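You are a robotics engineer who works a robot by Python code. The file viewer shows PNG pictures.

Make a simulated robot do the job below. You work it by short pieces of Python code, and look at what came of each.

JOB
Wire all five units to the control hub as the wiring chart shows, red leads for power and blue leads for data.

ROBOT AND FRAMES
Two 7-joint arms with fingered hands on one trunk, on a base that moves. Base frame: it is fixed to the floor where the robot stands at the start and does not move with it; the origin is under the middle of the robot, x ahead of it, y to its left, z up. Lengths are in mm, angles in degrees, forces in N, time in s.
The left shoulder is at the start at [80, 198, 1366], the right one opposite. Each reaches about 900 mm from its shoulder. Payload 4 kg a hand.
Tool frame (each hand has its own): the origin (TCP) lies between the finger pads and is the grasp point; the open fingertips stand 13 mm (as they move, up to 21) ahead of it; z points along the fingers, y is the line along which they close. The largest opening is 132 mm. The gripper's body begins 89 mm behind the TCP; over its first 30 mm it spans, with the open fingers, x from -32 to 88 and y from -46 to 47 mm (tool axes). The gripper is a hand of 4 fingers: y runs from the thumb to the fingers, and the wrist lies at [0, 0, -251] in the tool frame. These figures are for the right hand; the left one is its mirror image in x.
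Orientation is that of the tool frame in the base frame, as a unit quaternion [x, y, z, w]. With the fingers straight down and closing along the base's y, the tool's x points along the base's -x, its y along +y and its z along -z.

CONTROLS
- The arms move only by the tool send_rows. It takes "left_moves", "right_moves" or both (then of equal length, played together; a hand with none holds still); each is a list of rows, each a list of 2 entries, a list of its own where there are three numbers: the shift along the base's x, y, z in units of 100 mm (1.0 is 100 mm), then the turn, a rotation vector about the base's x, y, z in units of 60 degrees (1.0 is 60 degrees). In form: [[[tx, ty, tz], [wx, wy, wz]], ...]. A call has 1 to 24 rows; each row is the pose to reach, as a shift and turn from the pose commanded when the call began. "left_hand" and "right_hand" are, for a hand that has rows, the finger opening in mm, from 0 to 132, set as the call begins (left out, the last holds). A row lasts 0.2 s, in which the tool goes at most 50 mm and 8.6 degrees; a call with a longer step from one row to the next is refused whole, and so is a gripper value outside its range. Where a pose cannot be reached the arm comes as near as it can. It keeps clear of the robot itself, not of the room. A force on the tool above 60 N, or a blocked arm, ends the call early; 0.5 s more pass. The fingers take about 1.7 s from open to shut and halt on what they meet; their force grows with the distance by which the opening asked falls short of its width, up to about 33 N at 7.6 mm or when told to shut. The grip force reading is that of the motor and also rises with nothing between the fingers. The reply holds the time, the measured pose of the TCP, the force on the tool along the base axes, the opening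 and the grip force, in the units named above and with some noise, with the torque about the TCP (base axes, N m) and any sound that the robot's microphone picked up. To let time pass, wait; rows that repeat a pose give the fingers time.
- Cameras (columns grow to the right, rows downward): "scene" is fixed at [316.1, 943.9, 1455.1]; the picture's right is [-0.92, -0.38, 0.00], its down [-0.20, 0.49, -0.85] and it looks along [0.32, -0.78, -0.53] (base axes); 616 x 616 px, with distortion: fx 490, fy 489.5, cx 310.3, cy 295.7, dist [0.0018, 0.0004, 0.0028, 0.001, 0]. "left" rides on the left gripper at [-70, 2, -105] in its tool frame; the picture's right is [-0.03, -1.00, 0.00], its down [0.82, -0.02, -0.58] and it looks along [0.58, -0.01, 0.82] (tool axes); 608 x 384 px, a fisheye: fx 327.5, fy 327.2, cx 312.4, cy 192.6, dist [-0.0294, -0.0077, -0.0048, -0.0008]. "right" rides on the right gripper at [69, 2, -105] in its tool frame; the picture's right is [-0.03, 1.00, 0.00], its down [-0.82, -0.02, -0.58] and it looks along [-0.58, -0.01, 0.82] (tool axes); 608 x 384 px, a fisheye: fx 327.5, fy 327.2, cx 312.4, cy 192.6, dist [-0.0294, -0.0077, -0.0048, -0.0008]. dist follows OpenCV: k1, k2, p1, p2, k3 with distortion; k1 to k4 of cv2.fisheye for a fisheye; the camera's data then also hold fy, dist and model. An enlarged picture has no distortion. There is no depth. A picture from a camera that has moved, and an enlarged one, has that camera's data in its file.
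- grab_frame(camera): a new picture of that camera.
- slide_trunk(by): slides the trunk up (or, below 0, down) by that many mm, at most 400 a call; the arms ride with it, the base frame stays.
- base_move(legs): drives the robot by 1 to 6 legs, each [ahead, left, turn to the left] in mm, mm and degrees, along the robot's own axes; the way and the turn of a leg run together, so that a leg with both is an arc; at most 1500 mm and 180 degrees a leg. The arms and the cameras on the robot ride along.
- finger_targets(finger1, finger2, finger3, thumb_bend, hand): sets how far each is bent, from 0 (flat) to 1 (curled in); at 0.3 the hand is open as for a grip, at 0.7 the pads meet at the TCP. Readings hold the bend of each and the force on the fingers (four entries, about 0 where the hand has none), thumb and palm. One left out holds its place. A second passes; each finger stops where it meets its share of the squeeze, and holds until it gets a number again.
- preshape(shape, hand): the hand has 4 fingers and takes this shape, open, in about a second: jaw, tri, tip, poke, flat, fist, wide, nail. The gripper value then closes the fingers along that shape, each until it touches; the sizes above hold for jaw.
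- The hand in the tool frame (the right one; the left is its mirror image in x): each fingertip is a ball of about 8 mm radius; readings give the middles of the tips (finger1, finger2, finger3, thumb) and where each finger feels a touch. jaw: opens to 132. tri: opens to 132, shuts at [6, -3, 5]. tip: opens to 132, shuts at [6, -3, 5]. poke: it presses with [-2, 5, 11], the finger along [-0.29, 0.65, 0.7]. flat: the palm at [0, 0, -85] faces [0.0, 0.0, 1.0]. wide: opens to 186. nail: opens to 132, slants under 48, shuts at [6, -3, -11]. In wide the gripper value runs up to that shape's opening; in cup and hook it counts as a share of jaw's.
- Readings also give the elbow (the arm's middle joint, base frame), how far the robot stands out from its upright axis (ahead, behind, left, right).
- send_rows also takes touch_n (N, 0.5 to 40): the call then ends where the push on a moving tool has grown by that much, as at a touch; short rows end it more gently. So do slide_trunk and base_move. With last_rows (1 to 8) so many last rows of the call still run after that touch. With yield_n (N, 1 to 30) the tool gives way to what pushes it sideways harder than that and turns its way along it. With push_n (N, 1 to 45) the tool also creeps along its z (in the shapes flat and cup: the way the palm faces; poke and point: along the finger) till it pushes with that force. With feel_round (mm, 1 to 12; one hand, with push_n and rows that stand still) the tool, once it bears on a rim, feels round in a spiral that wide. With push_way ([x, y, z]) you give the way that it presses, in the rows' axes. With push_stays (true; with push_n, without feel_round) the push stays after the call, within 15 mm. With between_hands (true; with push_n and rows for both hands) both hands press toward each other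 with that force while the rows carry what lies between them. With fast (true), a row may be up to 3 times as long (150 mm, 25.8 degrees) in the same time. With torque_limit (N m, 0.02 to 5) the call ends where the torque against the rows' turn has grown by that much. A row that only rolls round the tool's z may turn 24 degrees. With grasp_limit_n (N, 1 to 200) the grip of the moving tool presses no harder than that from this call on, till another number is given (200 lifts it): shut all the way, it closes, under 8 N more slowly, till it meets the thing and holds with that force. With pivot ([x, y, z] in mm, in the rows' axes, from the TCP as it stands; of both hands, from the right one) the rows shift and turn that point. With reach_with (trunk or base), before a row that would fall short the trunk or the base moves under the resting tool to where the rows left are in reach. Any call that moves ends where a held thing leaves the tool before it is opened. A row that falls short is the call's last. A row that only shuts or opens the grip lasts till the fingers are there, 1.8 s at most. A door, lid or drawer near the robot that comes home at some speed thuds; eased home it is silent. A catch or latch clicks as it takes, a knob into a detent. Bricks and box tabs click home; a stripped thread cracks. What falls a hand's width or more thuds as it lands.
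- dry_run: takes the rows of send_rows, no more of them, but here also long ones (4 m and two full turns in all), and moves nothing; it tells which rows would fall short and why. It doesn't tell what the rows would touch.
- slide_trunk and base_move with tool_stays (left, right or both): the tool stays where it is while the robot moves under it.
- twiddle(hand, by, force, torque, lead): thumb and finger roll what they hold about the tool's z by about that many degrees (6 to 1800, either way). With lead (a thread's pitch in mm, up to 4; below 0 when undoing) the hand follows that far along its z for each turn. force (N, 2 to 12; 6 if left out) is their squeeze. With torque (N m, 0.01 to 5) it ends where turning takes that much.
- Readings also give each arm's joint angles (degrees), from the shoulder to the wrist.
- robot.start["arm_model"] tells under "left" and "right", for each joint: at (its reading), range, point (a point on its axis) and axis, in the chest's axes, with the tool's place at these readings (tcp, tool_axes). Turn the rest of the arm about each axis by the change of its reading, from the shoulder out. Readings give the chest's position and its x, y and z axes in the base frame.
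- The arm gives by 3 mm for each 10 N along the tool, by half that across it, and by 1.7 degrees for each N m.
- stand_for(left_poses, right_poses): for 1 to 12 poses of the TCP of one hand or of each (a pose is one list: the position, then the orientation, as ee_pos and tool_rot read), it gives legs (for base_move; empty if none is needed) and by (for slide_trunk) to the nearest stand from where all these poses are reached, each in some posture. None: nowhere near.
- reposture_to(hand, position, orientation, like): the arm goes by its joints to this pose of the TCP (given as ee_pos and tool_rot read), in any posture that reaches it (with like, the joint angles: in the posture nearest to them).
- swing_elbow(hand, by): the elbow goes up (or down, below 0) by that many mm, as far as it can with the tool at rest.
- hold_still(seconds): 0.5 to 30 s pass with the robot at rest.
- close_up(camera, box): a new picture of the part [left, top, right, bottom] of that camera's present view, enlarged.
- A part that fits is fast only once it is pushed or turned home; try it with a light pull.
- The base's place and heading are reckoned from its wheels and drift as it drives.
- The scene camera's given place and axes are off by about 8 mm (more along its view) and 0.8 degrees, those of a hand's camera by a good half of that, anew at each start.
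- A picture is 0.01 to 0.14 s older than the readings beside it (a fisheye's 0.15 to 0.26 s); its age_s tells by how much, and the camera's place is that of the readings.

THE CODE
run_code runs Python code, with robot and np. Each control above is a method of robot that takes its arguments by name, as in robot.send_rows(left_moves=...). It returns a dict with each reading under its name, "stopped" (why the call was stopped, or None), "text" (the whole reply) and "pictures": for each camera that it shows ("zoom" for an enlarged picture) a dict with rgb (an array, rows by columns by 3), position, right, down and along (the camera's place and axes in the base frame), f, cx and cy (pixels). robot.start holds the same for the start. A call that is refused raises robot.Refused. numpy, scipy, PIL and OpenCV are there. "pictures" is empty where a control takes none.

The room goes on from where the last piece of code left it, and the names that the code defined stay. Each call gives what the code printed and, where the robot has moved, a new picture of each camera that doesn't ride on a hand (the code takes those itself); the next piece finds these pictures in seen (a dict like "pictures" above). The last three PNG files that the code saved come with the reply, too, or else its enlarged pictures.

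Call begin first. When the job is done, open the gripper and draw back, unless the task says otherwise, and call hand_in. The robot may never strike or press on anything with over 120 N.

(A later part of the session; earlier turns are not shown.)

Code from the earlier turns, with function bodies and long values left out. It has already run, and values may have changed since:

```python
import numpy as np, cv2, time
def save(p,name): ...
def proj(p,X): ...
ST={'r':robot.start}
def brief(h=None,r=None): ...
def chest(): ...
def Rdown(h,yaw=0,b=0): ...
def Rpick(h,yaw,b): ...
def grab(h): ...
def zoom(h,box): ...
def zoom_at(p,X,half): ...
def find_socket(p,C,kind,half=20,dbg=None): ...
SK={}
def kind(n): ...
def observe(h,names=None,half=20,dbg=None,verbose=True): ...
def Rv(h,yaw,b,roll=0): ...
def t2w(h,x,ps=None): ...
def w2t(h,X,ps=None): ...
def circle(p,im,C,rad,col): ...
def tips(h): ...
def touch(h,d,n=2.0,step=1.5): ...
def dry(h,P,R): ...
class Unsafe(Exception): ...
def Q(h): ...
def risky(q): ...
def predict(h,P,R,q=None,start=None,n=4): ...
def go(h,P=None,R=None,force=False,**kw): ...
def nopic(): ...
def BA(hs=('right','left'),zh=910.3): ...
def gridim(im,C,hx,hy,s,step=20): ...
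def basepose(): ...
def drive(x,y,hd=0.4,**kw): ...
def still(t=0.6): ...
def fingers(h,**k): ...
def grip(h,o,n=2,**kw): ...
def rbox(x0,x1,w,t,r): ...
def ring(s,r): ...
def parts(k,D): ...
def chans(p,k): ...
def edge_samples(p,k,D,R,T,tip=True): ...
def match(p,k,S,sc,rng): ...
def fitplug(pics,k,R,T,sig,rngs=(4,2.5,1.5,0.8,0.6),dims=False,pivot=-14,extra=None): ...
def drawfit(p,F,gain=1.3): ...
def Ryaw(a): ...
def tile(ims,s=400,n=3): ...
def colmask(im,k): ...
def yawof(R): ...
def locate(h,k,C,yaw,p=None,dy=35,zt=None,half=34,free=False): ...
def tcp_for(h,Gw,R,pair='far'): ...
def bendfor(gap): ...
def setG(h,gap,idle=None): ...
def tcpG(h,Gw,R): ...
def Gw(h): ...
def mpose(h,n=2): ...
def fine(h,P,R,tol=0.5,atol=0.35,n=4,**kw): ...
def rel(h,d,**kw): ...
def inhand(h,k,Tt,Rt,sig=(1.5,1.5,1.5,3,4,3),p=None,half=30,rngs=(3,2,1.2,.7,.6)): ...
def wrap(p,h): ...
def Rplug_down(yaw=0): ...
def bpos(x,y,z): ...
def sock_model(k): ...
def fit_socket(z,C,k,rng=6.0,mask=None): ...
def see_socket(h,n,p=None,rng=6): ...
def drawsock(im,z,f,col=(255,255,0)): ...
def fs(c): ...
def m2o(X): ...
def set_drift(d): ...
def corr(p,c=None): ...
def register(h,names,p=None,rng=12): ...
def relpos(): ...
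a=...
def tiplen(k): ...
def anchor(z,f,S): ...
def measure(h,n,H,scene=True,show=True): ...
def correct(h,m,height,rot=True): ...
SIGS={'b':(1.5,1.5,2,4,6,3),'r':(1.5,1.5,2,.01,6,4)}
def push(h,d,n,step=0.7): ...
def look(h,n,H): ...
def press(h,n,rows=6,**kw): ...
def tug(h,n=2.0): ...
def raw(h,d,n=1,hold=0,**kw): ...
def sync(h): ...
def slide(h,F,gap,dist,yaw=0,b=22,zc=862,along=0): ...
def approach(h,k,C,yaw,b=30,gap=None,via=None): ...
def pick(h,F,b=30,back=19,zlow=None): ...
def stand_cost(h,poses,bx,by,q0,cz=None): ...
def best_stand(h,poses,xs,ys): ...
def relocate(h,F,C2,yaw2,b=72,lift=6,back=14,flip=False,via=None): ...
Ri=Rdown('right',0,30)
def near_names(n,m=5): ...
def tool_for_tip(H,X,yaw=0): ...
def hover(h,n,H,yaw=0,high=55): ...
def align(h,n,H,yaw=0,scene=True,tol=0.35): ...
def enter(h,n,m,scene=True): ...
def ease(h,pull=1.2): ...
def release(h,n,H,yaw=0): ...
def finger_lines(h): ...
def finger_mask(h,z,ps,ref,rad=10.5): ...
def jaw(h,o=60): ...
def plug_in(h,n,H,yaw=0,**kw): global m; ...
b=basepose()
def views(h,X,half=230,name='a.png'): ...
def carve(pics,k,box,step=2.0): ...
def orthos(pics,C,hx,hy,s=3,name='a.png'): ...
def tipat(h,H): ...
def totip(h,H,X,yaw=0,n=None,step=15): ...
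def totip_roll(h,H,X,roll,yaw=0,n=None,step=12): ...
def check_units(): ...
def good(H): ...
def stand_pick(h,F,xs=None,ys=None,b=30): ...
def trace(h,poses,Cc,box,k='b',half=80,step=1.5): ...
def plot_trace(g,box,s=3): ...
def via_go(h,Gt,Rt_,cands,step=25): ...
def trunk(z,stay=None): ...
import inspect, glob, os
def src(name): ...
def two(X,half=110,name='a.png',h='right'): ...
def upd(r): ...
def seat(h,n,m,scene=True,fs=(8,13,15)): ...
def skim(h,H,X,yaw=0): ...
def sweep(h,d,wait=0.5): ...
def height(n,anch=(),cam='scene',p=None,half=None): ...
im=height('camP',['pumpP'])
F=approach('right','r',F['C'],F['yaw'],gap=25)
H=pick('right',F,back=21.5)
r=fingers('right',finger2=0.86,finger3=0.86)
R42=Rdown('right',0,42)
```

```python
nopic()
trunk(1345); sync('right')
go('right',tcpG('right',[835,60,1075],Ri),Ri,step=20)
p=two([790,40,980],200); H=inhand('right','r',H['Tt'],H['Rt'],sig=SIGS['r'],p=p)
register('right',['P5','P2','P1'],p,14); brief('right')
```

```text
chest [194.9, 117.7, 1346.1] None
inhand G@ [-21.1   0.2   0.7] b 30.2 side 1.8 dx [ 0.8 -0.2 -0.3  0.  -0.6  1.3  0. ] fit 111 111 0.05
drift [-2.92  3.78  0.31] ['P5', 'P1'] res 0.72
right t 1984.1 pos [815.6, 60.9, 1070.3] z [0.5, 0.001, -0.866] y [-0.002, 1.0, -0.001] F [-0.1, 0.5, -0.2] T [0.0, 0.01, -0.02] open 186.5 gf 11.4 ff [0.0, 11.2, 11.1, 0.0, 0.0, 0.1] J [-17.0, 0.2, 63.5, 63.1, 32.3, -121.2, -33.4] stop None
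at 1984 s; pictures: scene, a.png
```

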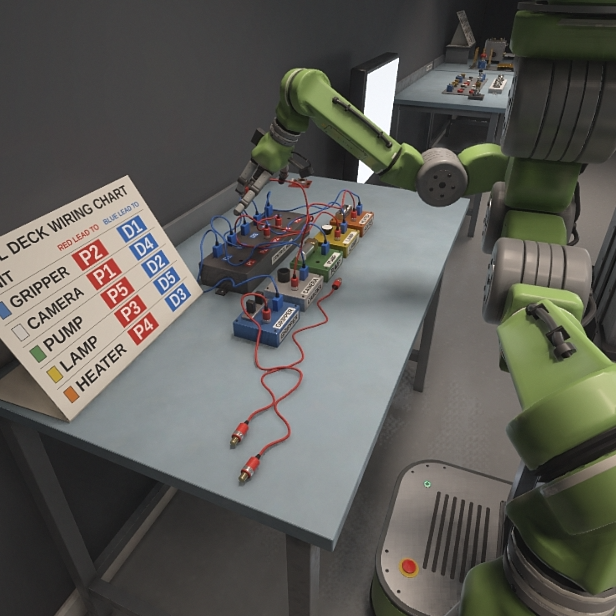

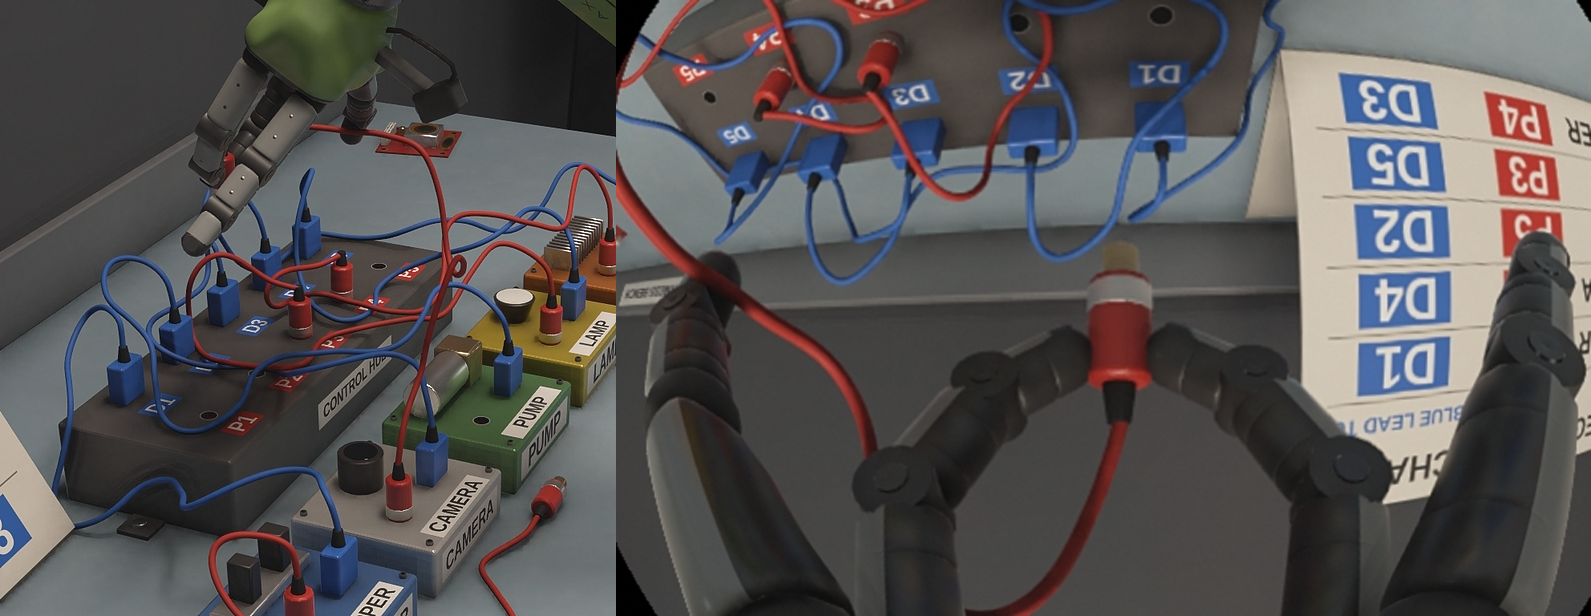

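```python
nopic()
totip('right',H,SK['P1']+[0,0,90],0)
totip('right',H,SK['P1']+[2,0,25],0,n=3)
p=two(SK['P1']+[-30,-30,30],150); H=inhand('right','r',H['Tt'],H['Rt'],sig=SIGS['r'],p=p); register('right',['P1','P2'],p,8); brief('right')
```

```text
at [845.6  83.9 935.9] stopped False [-0.9, -0.2, 0.0]
inhand G@ [-21.1   0.3   0.7] b 30.3 side 1.6 dx [-0.  -0.   0.  -0.  -0.1  0.2  0. ] fit 113 113 0.06
drift [-3.22  2.25  0.31] ['P1'] res 0.0
right t 1990.6 pos [826.8, 84.1, 963.3] z [0.504, -0.027, -0.863] y [0.0, 1.0, -0.031] F [-0.4, -0.9, -0.2] T [0.01, -0.01, 0.03] open 186.5 gf 11.2 ff [0.0, 11.1, 11.3, 0.0, 0.0, 0.1] J [-20.0, 0.8, 50.2, 61.0, 19.2, -101.3, -39.1] stop None
at 1991 s; pictures: scene, a.png
```

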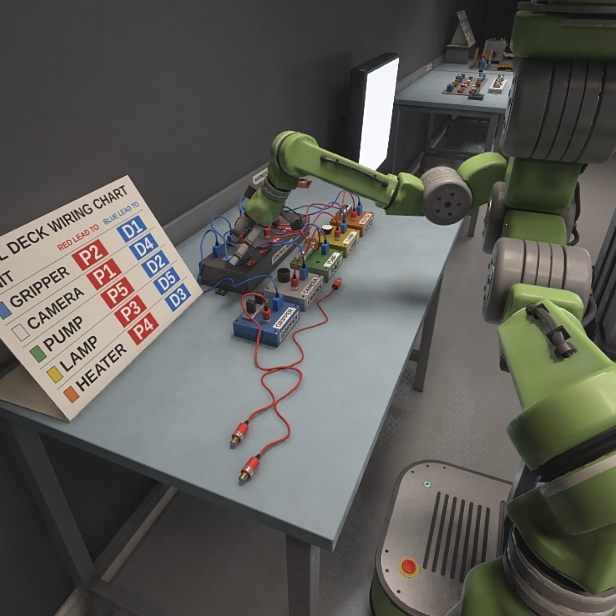

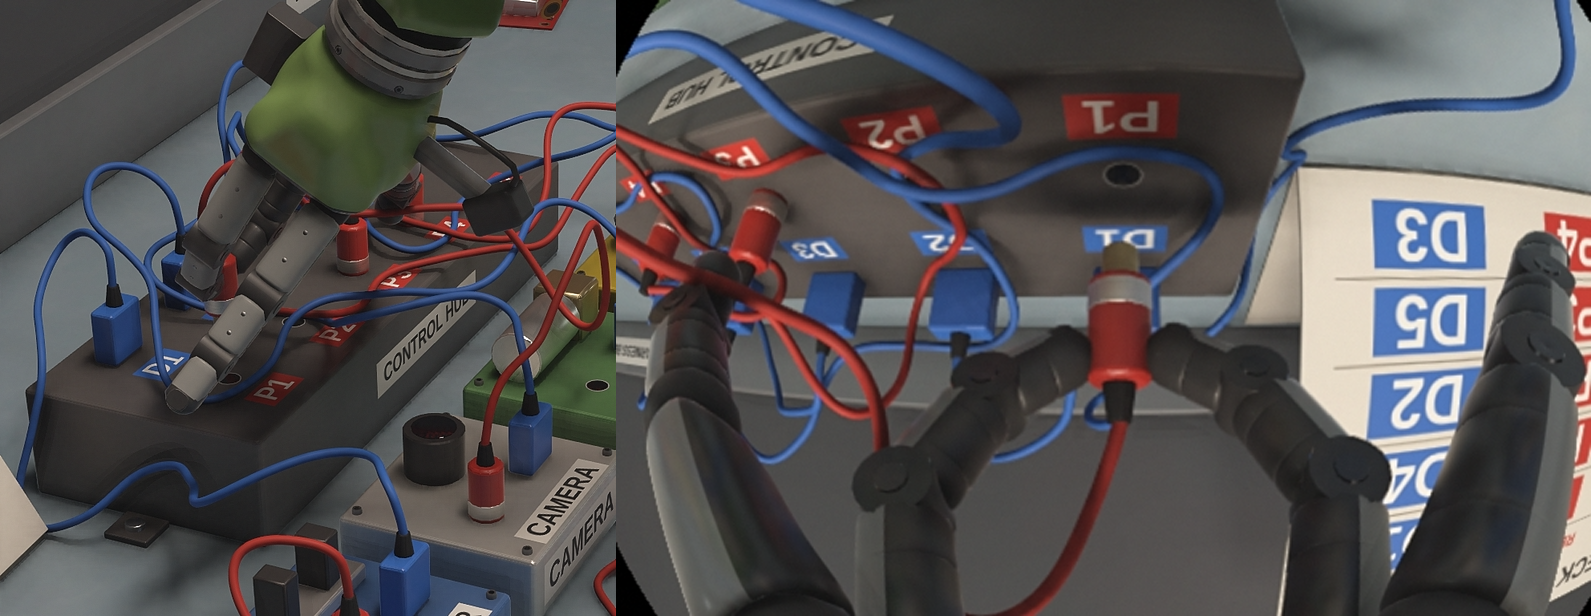

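```python
nopic()
m=align('right','P1',H,0)
p=two(SK['P1']+[0,0,15],60,'b.png')
m=enter('right','P1',m)
```

```text
tip [-1.2, -4.5, 9.1] tilt [-0.3, 0.5, 0.0] sock 48 edges [114, 43] slide 0.1
tip [0.1, 1.3, 4.2] tilt [-0.2, 0.4, 0.0] sock 38 edges [114, 44] slide -0.2
tip [-0.2, -0.0, 4.4] tilt [-0.4, 0.3, 0.0] sock 38 edges [114, 45] slide 0.8
down False [0.4, 0.3, 1.7]
press 3 None [ 0.3 -1.5 -1.2] [-0.3, 0.8, 0.2] [0.0, 11.8, 10.7, 0.1] []
socket not seen 19
Traceback (most recent call last):
  File "code203", line 4, in <module>
    m=enter('right','P1',m)
Unsafe: no view
at 2001 s; pictures: scene, b.png, a.png
```

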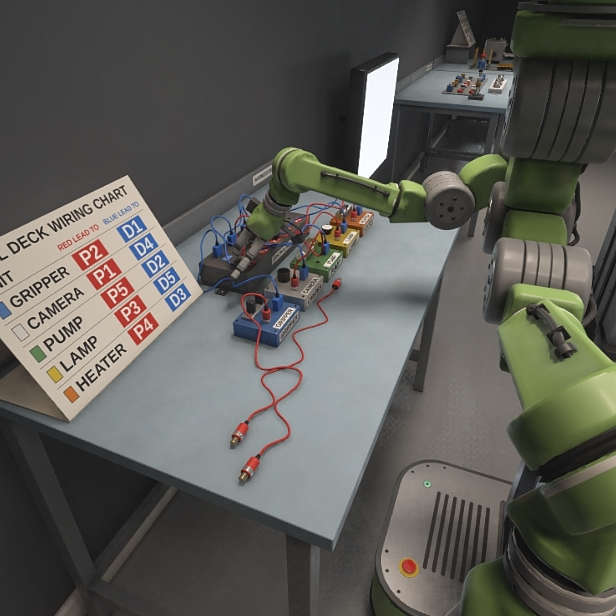

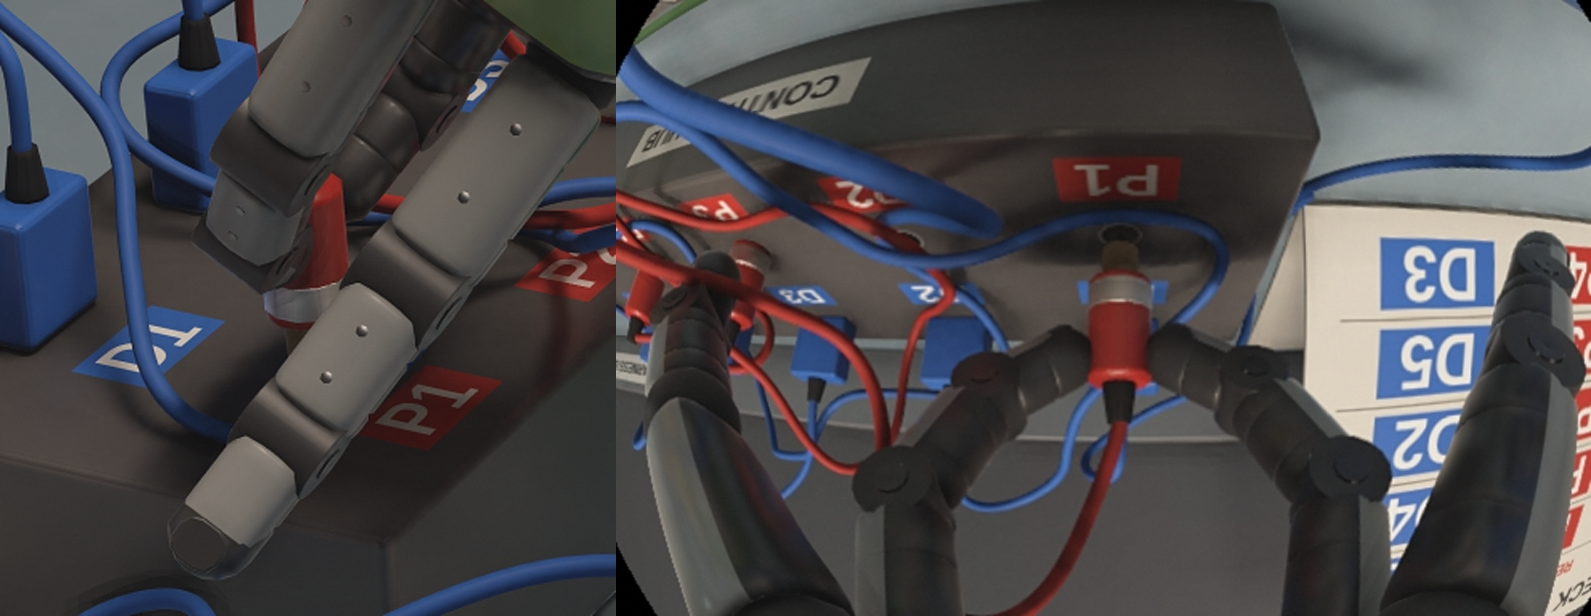

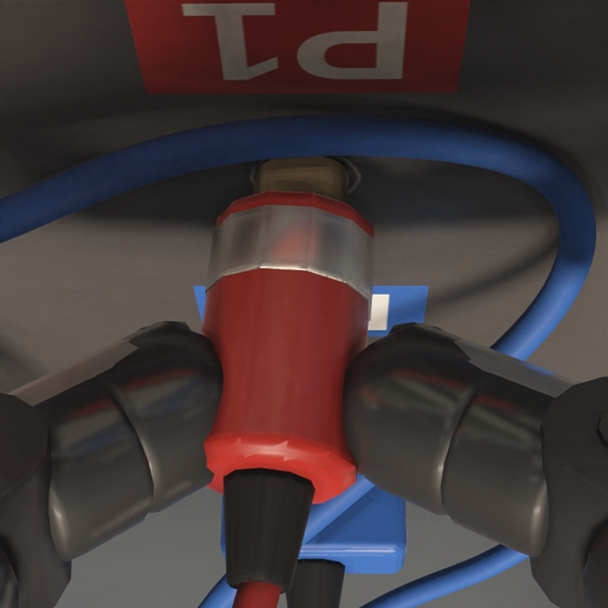

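```python
nopic()
Hn=look('right','P1',m['H'])
w=np.degrees(np.cross([0,0,-1],Hn['R'].apply([1,0,0]))); print('tilt',w.round(1))
m=dict(H=Hn,w=w)
if np.abs(w).max()<4: H=seat('right','P1',m)
```

```text
inhand G@ [-19.7  -2.1   0.3] b 29.4 side 6.2 dx [-1.3  2.4  0.4 -0.   1.2 -4.9  0. ] fit 96 96 0.04
shoulder above top [ 0.5 -0.   5.8]
tilt [ 4.4 -1.   0. ]
at 2001 s; pictures: a.png
```

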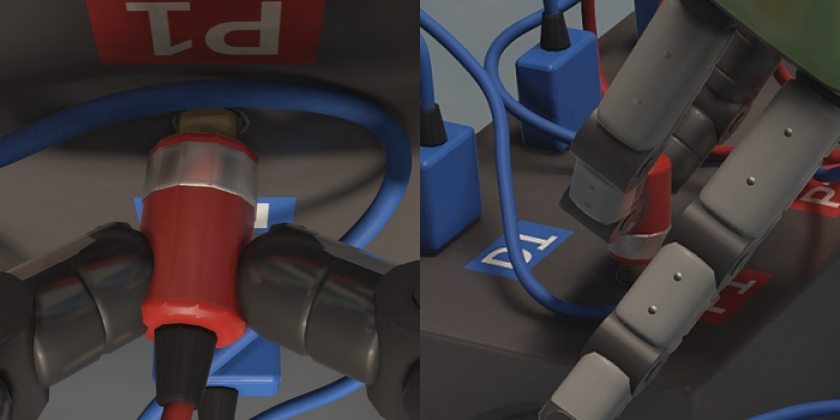

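```python
nopic()
for i in range(3):
    raw('right',(np.clip(-w[1]*0.4,-1,1),np.clip(w[0]*0.45,-2,2),0)); r=still(0.5)
    Hn=look('right','P1',Hn); w=np.degrees(np.cross([0,0,-1],Hn['R'].apply([1,0,0]))); print('tilt',w.round(1),r['right_mean force'])
    if np.abs(w).max()<2: break
m=dict(H=Hn,w=w)
if np.abs(w).max()<3: H=seat('right','P1',m)
```

```text
inhand G@ [-19.6  -2.4   0.3] b 28.1 side 4.4 dx [-0.1  0.3  0.  -0.   1.3  1.8  0. ] fit 96 96 0.04
shoulder above top [-1.3  0.8  5.6]
tilt [ 2.5 -2.3  0. ] [0.28, -0.95, 1.74]
inhand G@ [-19.7  -2.5   0.2] b 29.2 side 2.8 dx [-0.   0.1  0.2 -0.  -1.1  1.6  0. ] fit 95 95 0.04
shoulder above top [-0.7  1.5  6. ]
tilt [ 0.9 -1.2  0. ] [-0.21, -1.96, 2.11]
press 8 [-0.1, -2.5, 7.4] [0.0, 9.8, 12.4, 0.0] None
socket not seen 16
HEARD 2007.9 heard: snap
press 13 [-0.2, -2.3, 8.9] [0.1, 10.8, 12.7, 0.1] None
home [1.2, -2.8, 12.2] [0.1, 10.5, 13.2, 0.0] None
inhand G@ [-17.9  -3.2   0.2] b 30.2 side 1.3 dx [-1.9  0.7 -0.1  0.  -1.   1.5  0. ] fit 43 45 0.05
shoulder above top [ 0.9  0.8 -1.4]
at 2009 s; pictures: scene, a.png
```

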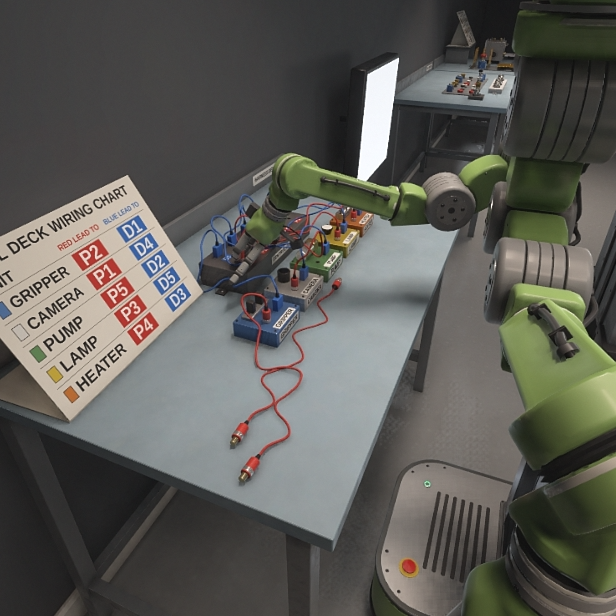

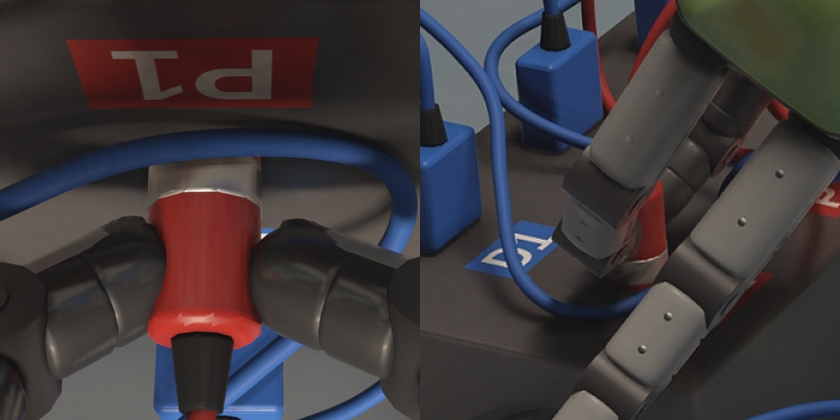

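```python
nopic()
release('right','P1',H,0)
r=touch('right',(-25,0,35),n=3,step=5); print(r['stopped'])
still(0.5)
im=height('P1',['P5'])
p=two([780,20,950],200,'b.png'); save(im,'c.png')
```

```text
ease [(11.57, 921.2), (6.75, 921.7), (2.4, 923.4), (-1.71, 923.4)]
inhand G@ [-20.8  -2.5   2. ] b 13.7 side 3.4 dx [ 2.3 -0.8 -2.2 -0.  16.6 -2.2  0. ] fit 29 46 0.15
shoulder above top [ 8.2  2.1 -1.9]
Traceback (most recent call last):
  File "code206", line 2, in <module>
    release('right','P1',H,0)
    ~~~~~~~^^^^^^^^^^^^^^^^^^
Unsafe: snag [-0.1, -0.2, 0.3]
at 2020 s; pictures: scene, a.png
```

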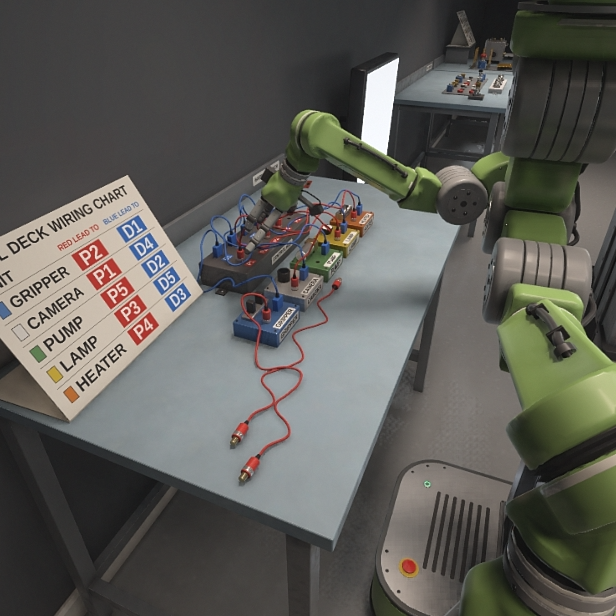

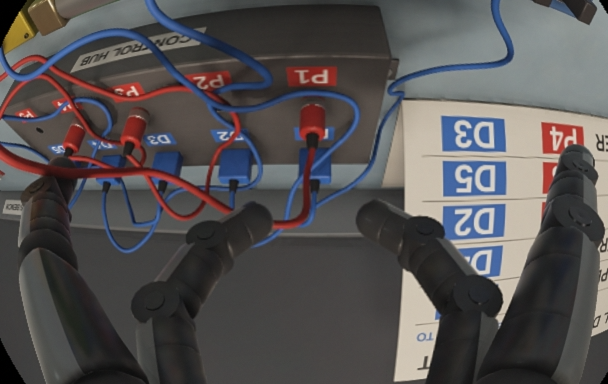

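```python
nopic()
print(ST['r']['stopped']); brief('right')
p=two([790,10,970],170)
```

```text
stopped in row 13 (right hand): the held thing left the tool; the commanded pose is now the measured one
right t 2019.5 pos [781.9, 86.2, 1005.2] z [0.504, -0.029, -0.863] y [0.003, 0.999, -0.032] F [-0.1, -0.2, 0.3] T [0.01, -0.01, -0.02] open 186.5 gf 0.1 ff [0.1, 0.1, 0.0, 0.0, 0.1, 0.0] J [-22.7, -8.5, 60.2, 67.8, 23.4, -112.4, -33.1] stop stopped in row 13 (right hand): the held thing left the tool; the commanded pose is now the measured one
at 2020 s; pictures: scene, a.png
```

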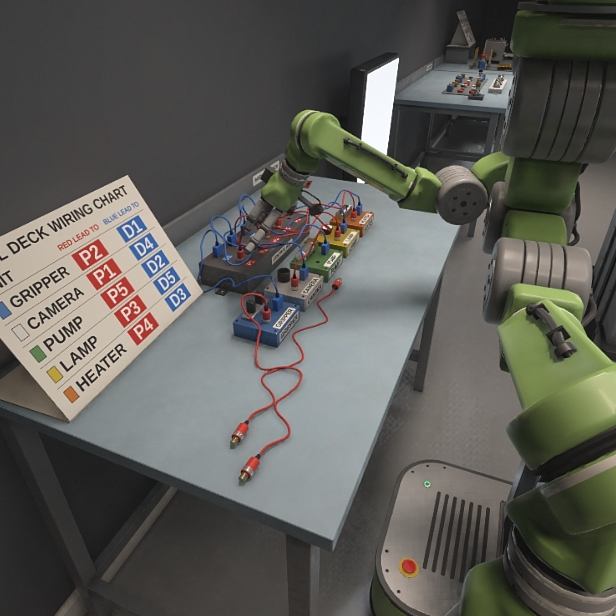

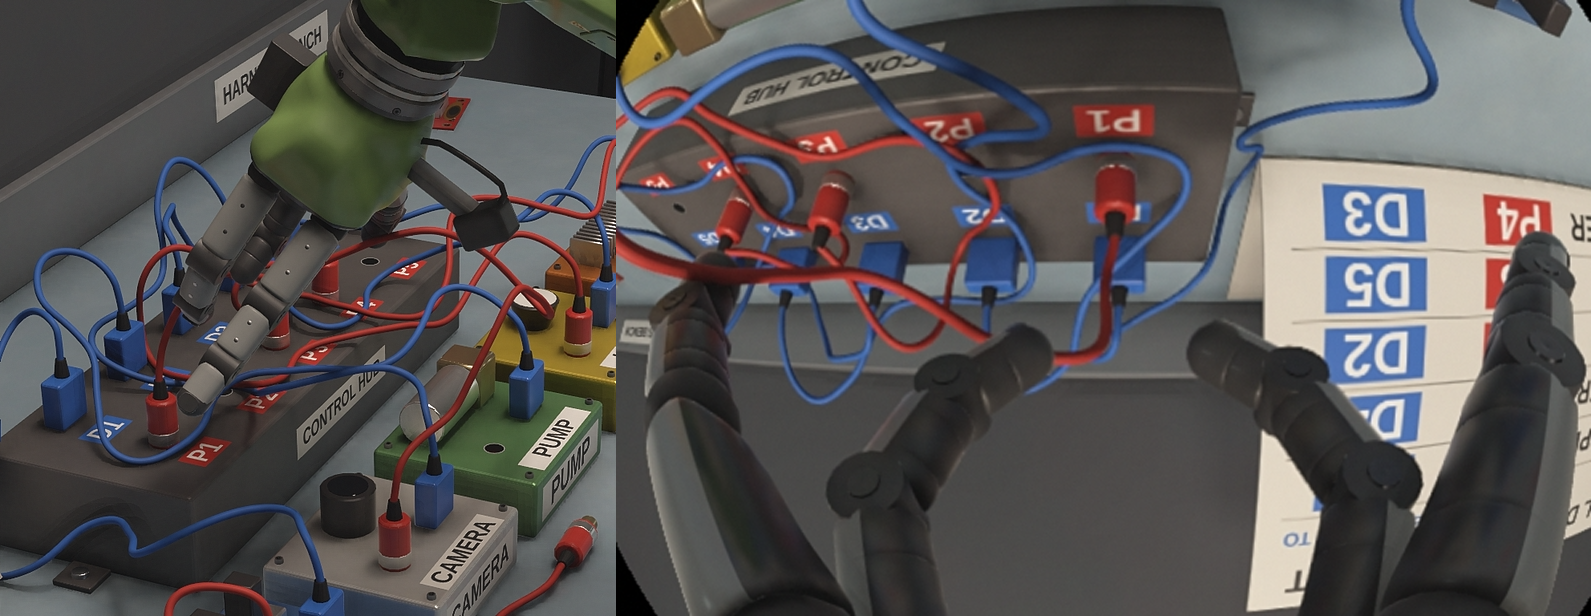

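```python
nopic()
sync('right')
for d in ((0,0,30),(-10,0,40)):
    r=touch('right',d,n=3,step=5); print(r['stopped'])
still(0.8)
im=height('P1',['P5'])
p=two([780,10,950],200,'b.png'); save(im,'c.png')
```

```text
None
None
P1 scene shoulder above top [ 0.09  0.04 -0.26] tilt [0.  0.4 1.2] fit 111 144 anchors [[-0.1, 0.2, 0.0]]
at 2026 s; pictures: scene, b.png, c.png
```

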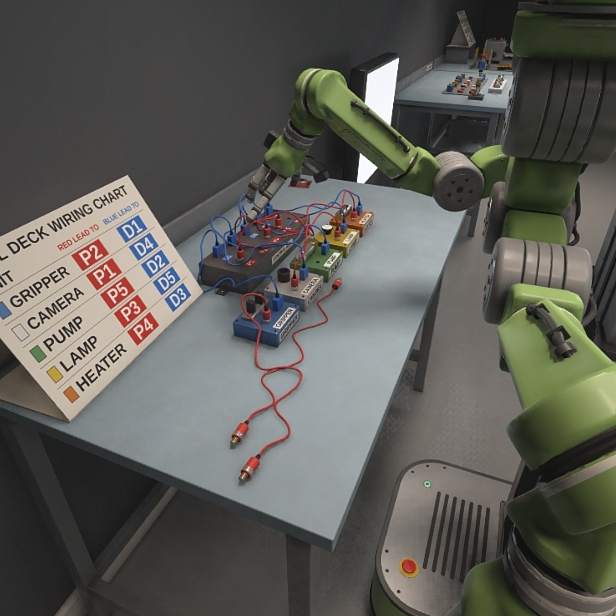

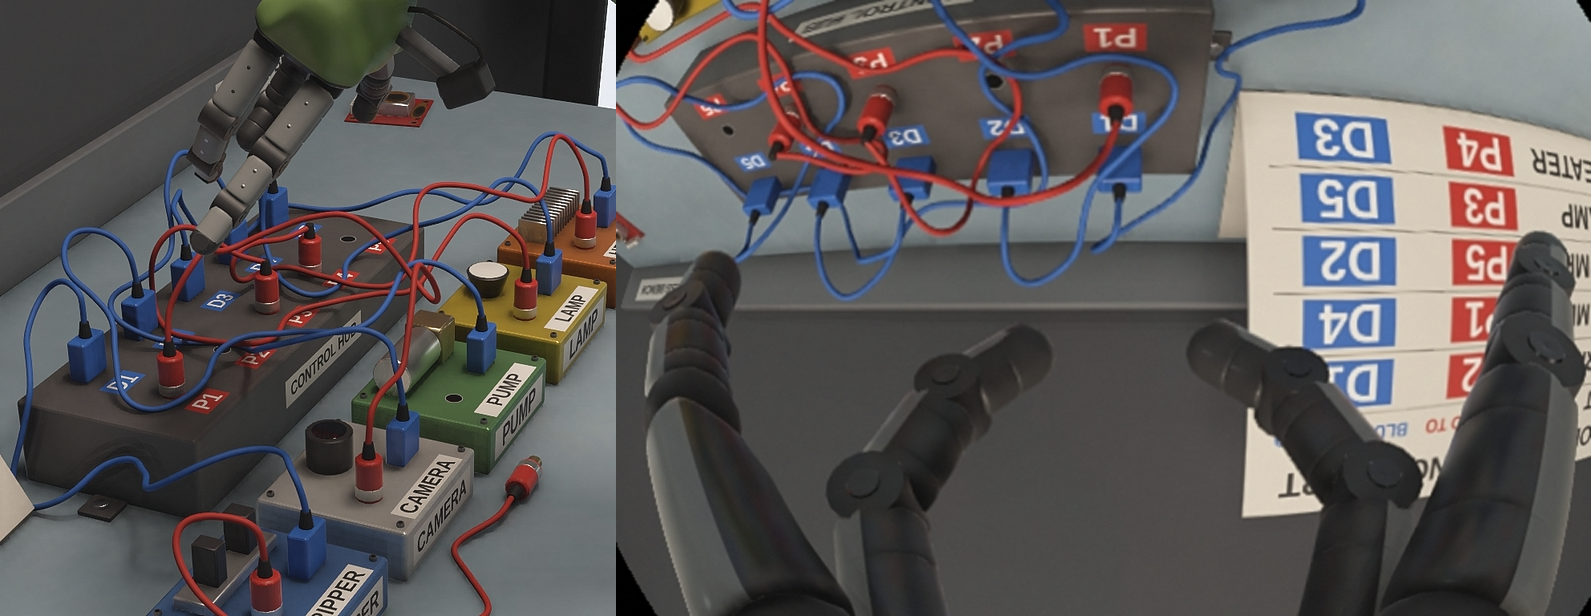

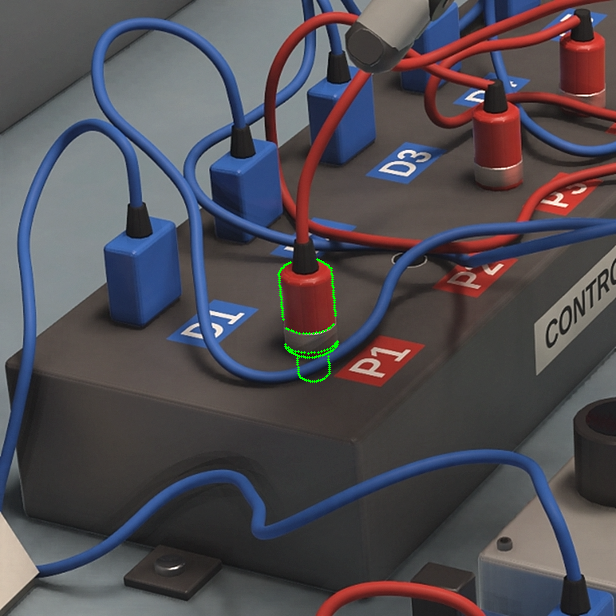

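```python
nopic()
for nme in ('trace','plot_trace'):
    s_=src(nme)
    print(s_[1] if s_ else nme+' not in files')
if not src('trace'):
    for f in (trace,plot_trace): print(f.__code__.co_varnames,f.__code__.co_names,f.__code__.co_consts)
print(sorted(os.listdir('/workdir/runs/start0'))[:80])
```

```text
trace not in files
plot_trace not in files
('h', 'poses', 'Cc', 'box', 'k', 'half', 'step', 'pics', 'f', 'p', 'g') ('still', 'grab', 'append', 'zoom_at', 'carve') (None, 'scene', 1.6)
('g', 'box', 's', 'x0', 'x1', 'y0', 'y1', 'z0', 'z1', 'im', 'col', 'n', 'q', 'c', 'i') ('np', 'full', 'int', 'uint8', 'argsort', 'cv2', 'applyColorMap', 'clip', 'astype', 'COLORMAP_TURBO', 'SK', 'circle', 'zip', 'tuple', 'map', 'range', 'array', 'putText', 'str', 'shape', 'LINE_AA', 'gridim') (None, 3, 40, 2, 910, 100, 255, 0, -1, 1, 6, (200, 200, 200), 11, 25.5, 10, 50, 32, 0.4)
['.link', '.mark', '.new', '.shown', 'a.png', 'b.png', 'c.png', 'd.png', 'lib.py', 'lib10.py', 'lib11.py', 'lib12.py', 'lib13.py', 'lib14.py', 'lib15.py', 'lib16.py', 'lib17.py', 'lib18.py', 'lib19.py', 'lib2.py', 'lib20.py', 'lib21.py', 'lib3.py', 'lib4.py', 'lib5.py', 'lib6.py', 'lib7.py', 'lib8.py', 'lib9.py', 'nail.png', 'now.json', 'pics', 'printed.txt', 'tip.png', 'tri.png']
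at 2026 s; pictures: none, as the robot has not moved
```

```python
nopic()
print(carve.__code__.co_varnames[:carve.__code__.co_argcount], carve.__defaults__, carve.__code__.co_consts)
pics=[]
Cc=np.array([825,5,945.])
Rv=Rdown('right',0,12)
for G,R in (([800,90,1075],Rdown('right',0,22)),([790,0,1075],Rdown('right',0,20)),([800,-80,1070],Rdown('right',0,22)),([850,10,1075],Rdown('right',0,15))):
    sync('right'); go('right',tcpG('right',G,R),R,step=25); still(0.6); p=grab('right'); pics.append(p)
brief('right')
save(tile([cv2.resize(p['rgb'],(760,480)) for p in pics[:2]],480) if False else np.vstack([np.hstack([pics[0]['rgb'],pics[1]['rgb']]),np.hstack([pics[2]['rgb'],pics[3]['rgb']])]),'a.png')
```

```text
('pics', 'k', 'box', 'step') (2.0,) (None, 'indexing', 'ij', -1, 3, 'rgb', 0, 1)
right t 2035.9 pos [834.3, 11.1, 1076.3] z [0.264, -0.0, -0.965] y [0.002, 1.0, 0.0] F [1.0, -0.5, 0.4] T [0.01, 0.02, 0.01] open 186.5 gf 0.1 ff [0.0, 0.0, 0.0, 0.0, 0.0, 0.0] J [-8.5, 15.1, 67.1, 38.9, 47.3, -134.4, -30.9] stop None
at 2036 s; pictures: scene, a.png
```

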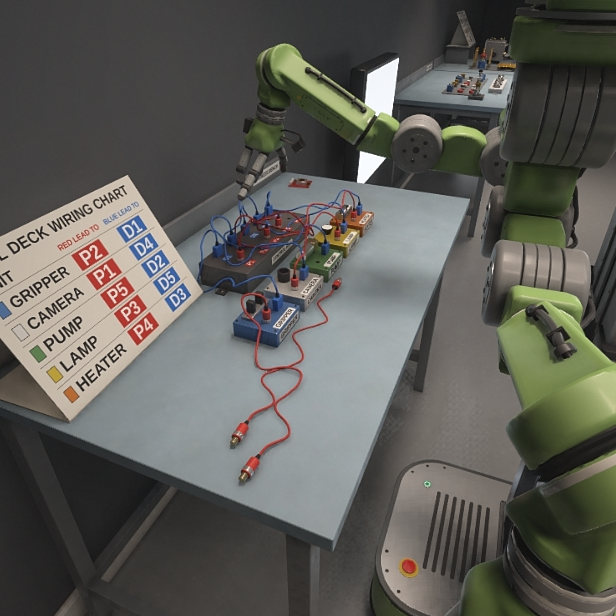

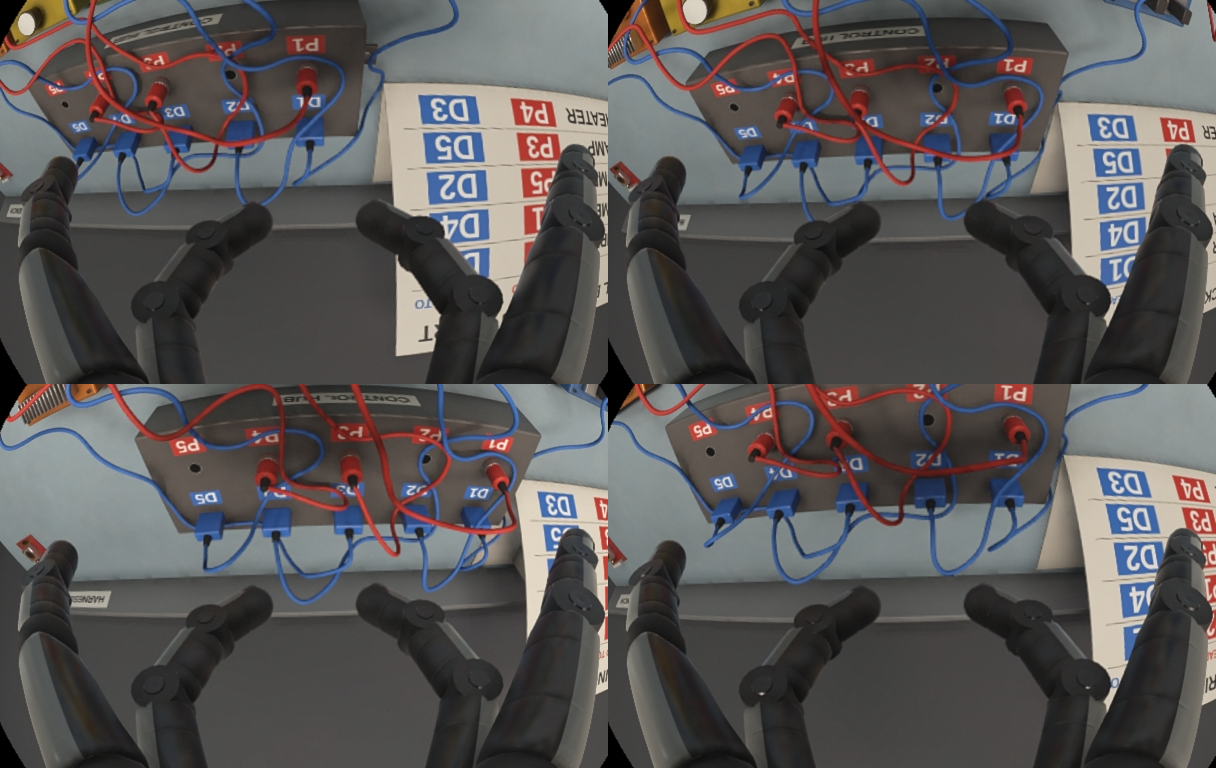

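```python
nopic()
from scipy.ndimage import map_coordinates
s=grab('scene'); zs=zoom_at(s,np.array([830,10,945.]),130)
def carve2(pics,k,box,step=1.5,thr=0.35):
    x0,x1,y0,y1,z0,z1=box
    g=np.stack(np.meshgrid(np.arange(x0,x1,step),np.arange(y0,y1,step),np.arange(z0,z1,step),indexing='ij'),-1).reshape(-1,3)
    bad=np.zeros(len(g),int); seen_=np.zeros(len(g),int)
    for p in pics:
        rgb=p['rgb']; mk=colmask(rgb,k).astype(np.uint8); other=colmask(rgb,'r' if k=='b' else 'b').astype(np.uint8)
        mk=cv2.dilate(mk,np.ones((3,3),np.uint8)); uv=proj(p,g); ins=(uv[:,0]>0)&(uv[:,0]<rgb.shape[1]-1)&(uv[:,1]>0)&(uv[:,1]<rgb.shape[0]-1)
        v=map_coordinates(mk.astype(np.float32),[uv[:,1],uv[:,0]],order=1); o=map_coordinates(other.astype(np.float32),[uv[:,1],uv[:,0]],order=1)
        seen_+=ins&(v>thr); bad+=ins&(v<=thr)&(o<0.3)
        keep=bad==0; g=g[keep]; bad=bad[keep]; seen_=seen_[keep]
    return g[seen_>=len(pics)-1]
box=(780,900,-80,100,912,1015)
gb=carve2(pics+[zs],'b',box); gr=carve2(pics+[zs],'r',box)
print(len(gb),len(gr))
a=plot_trace(gb,box,4); b=plot_trace(gr,box,4)
save(np.hstack([a,b]),'a.png'); save(zs['rgb'],'b.png'); print(SK['P2'])
```

```text
17038 23460
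Traceback (most recent call last):
  File "code211", line 18, in <module>
    a=plot_trace(gb,box,4); b=plot_trace(gr,box,4)
  File "code94", line 11, in plot_trace
    (x0,x1),(y0,y1),(z0,z1)=box; im=np.full((int((x1-x0)*s),int((y1-y0)*s),3),40,np.uint8); g=g[np.argsort(g[:,2])]
    ^^^^^^^^^^^^^^^^^^^^^^^
ValueError: too many values to unpack (expected 3)
at 2036 s; pictures: none, as the robot has not moved
```

```python
nopic()
bx=((780,900),(-80,100),(912,1015))
a=plot_trace(gb,bx,4); b=plot_trace(gr,bx,4)
save(np.hstack([a,b]),'a.png'); save(zs['rgb'],'b.png'); print(SK['P2'])
```

```text
[843.73  15.32 910.19]
at 2036 s; pictures: a.png, b.png
```

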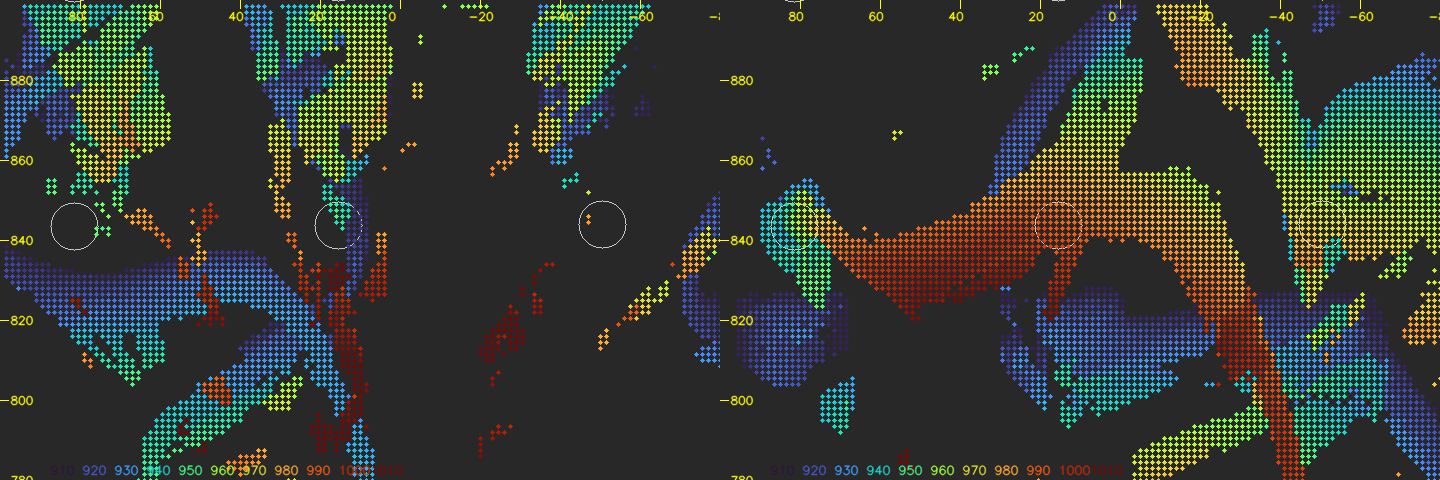

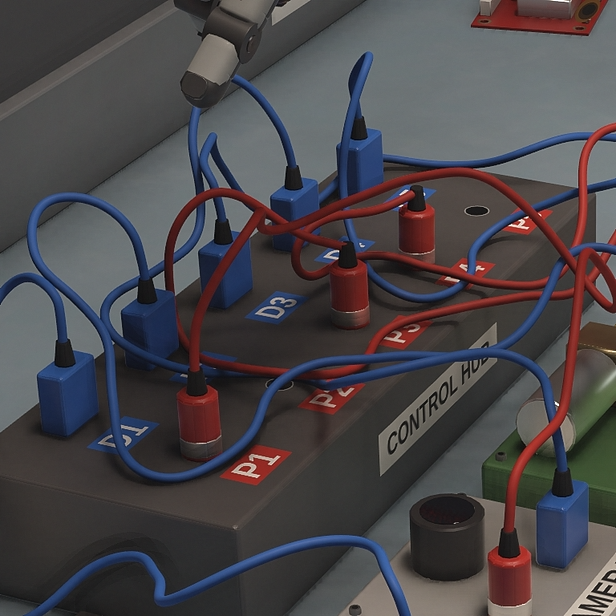

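```python
nopic()
sync('right'); go('right',tcpG('right',[730,20,1075],Ri),Ri,step=25)
F=locate('scene','r',(565,544),86,grab('scene'),dy=35,half=70)
o=stand_pick('right',F); print(o[:3])
drive(110,160); drive(110,400); trunk(1390,'right'); sync('right'); brief('right')
```

```text
plug r C [563.9 546.8 858.2] yaw 86.5 fit 158 165 0.08 score 0.61
1.9 180 232.40750454098134 [[-46, -13, 60, 45, 63, -59, 48], [-46, -9, 53, 38, 67, -52, 37]]
2.2 120 232.40750454098134 [[-40, 0, 52, 38, 68, -62, 43], [-40, 5, 45, 32, 72, -56, 31]]
(np.float64(1.8666795809789112), 180, np.float64(232.40750454098134))
base [110.3, 153.0, 1.4] None
base [108.3, 401.6, 1.4] None
chest [112.3, 401.6, 1387.1] None
right t 2044.0 pos [628.8, 303.9, 1067.6] z [0.502, -0.001, -0.865] y [0.002, 1.0, 0.001] F [0.4, -0.7, -0.8] T [-0.01, 0.0, -0.01] open 186.5 gf 0.1 ff [0.0, 0.0, 0.0, 0.1, 0.0, 0.0] J [-16.2, -30.7, 71.7, 83.9, 31.1, -118.2, -35.5] stop None
at 2044 s; pictures: scene
```

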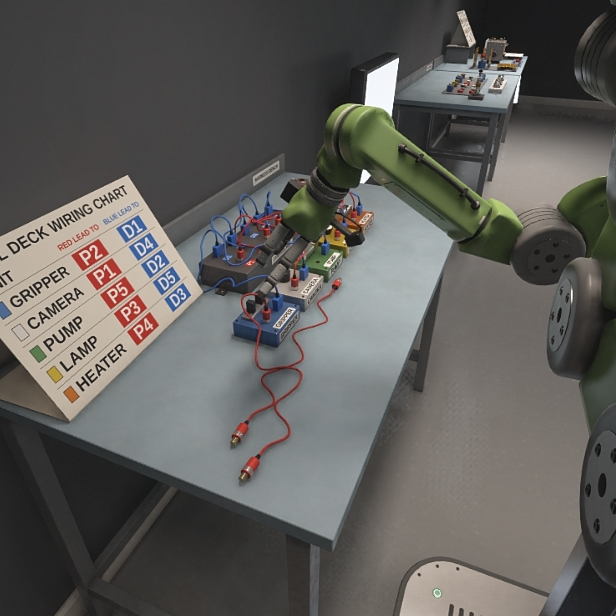

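```python
nopic()
Rp=Rpick('right',F['yaw'],30)
via_go('right',np.r_[F['C'][:2]+[0,-5],975],Rp,[(np.array([600,470,1030.]),Rpick('right',60,50)),(np.array([590,490,1020.]),Rpick('right',85,55))])
brief('right')
F=approach('right','r',F['C'],F['yaw'],gap=25); brief('right')
```

```text
[ 600.  470. 1030.] True 40
right t 2051.8 pos [566.1, 546.7, 990.1] z [0.053, 0.866, -0.498] y [0.998, -0.061, 0.001] F [-0.2, -0.1, 0.1] T [0.01, 0.0, 0.0] open 186.5 gf 0.0 ff [0.1, 0.0, 0.1, 0.0, 0.0, 0.1] J [-17.3, -23.8, 65.0, 54.1, 82.6, -87.6, 41.6] stop None
plug r C [565.6 546.  858.2] yaw 86.1 fit 166 166 0.07 score 0.76
right t 2054.1 pos [564.0, 548.5, 934.2] z [0.053, 0.866, -0.498] y [0.998, -0.061, 0.001] F [0.6, 0.6, 0.5] T [-0.03, 0.03, 0.03] open 188.6 gf 0.1 ff [0.0, 0.0, 0.0, 0.0, 0.0, 0.0] J [-17.7, -19.8, 56.8, 49.8, 82.6, -81.5, 32.0] stop None
at 2054 s; pictures: scene, a.png
```

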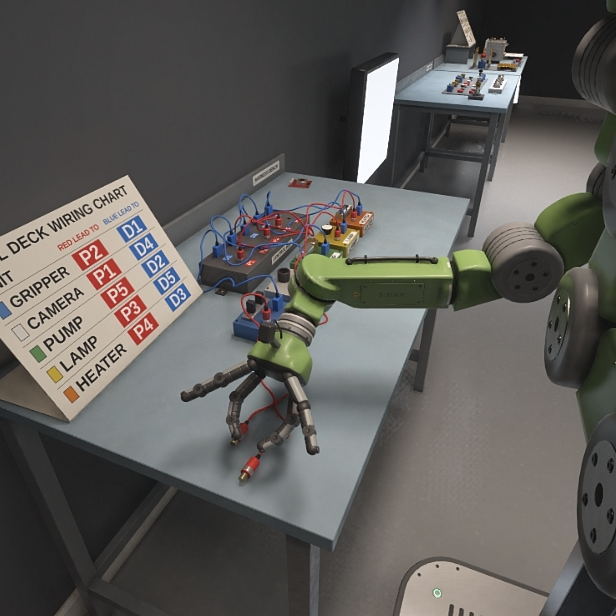

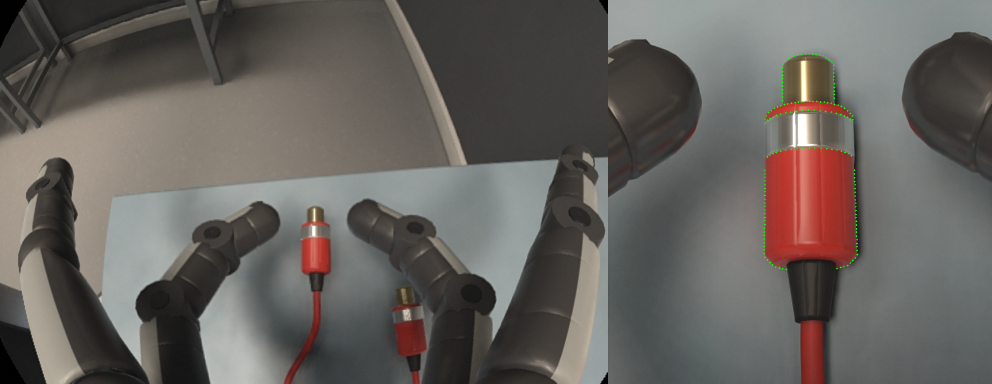

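```python
nopic()
H=pick('right',F,back=21.5)
good(H); brief('right')
```

```text
plug r C [566.4 546.2 858.2] yaw 86.0 fit 158 158 0.07 score 0.7
corr [ -4.8   3.6 -13.2]
plug r C [564.8 545.5 858. ] yaw 86.1 fit 159 159 0.06 score 0.72
touched False Gz 860.9 G in plug [-21.6   1.2   2.5] [0.0, 0.1, 0.0, 0.0]
forces [0.0, 11.1, 11.2, 0.0] [[-17.4, 12.9, 2.9], [-17.5, -13.6, 4.3]]
inhand G@ [-19.2   0.1   0.7] b 29.2 side 1.6 dx [-2.3  1.1  1.8 -0.   1.2 -1.4  0. ] fit 110 110 0.05
inhand G@ [-19.2   0.1   0.7] b 29.6 side 1.6 dx [-0.   0.   0.1 -0.  -0.4 -0.1  0. ] fit 110 111 0.04
right t 2064.0 pos [562.0, 544.4, 913.9] z [0.056, 0.863, -0.502] y [0.998, -0.064, 0.001] F [-0.1, 0.1, -0.2] T [0.02, 0.0, 0.03] open 190.0 gf 11.3 ff [0.0, 11.2, 11.1, 0.0, 0.1, 0.0] J [-17.4, -19.0, 54.4, 48.9, 82.5, -79.9, 29.3] stop None
at 2064 s; pictures: scene, a.png
```

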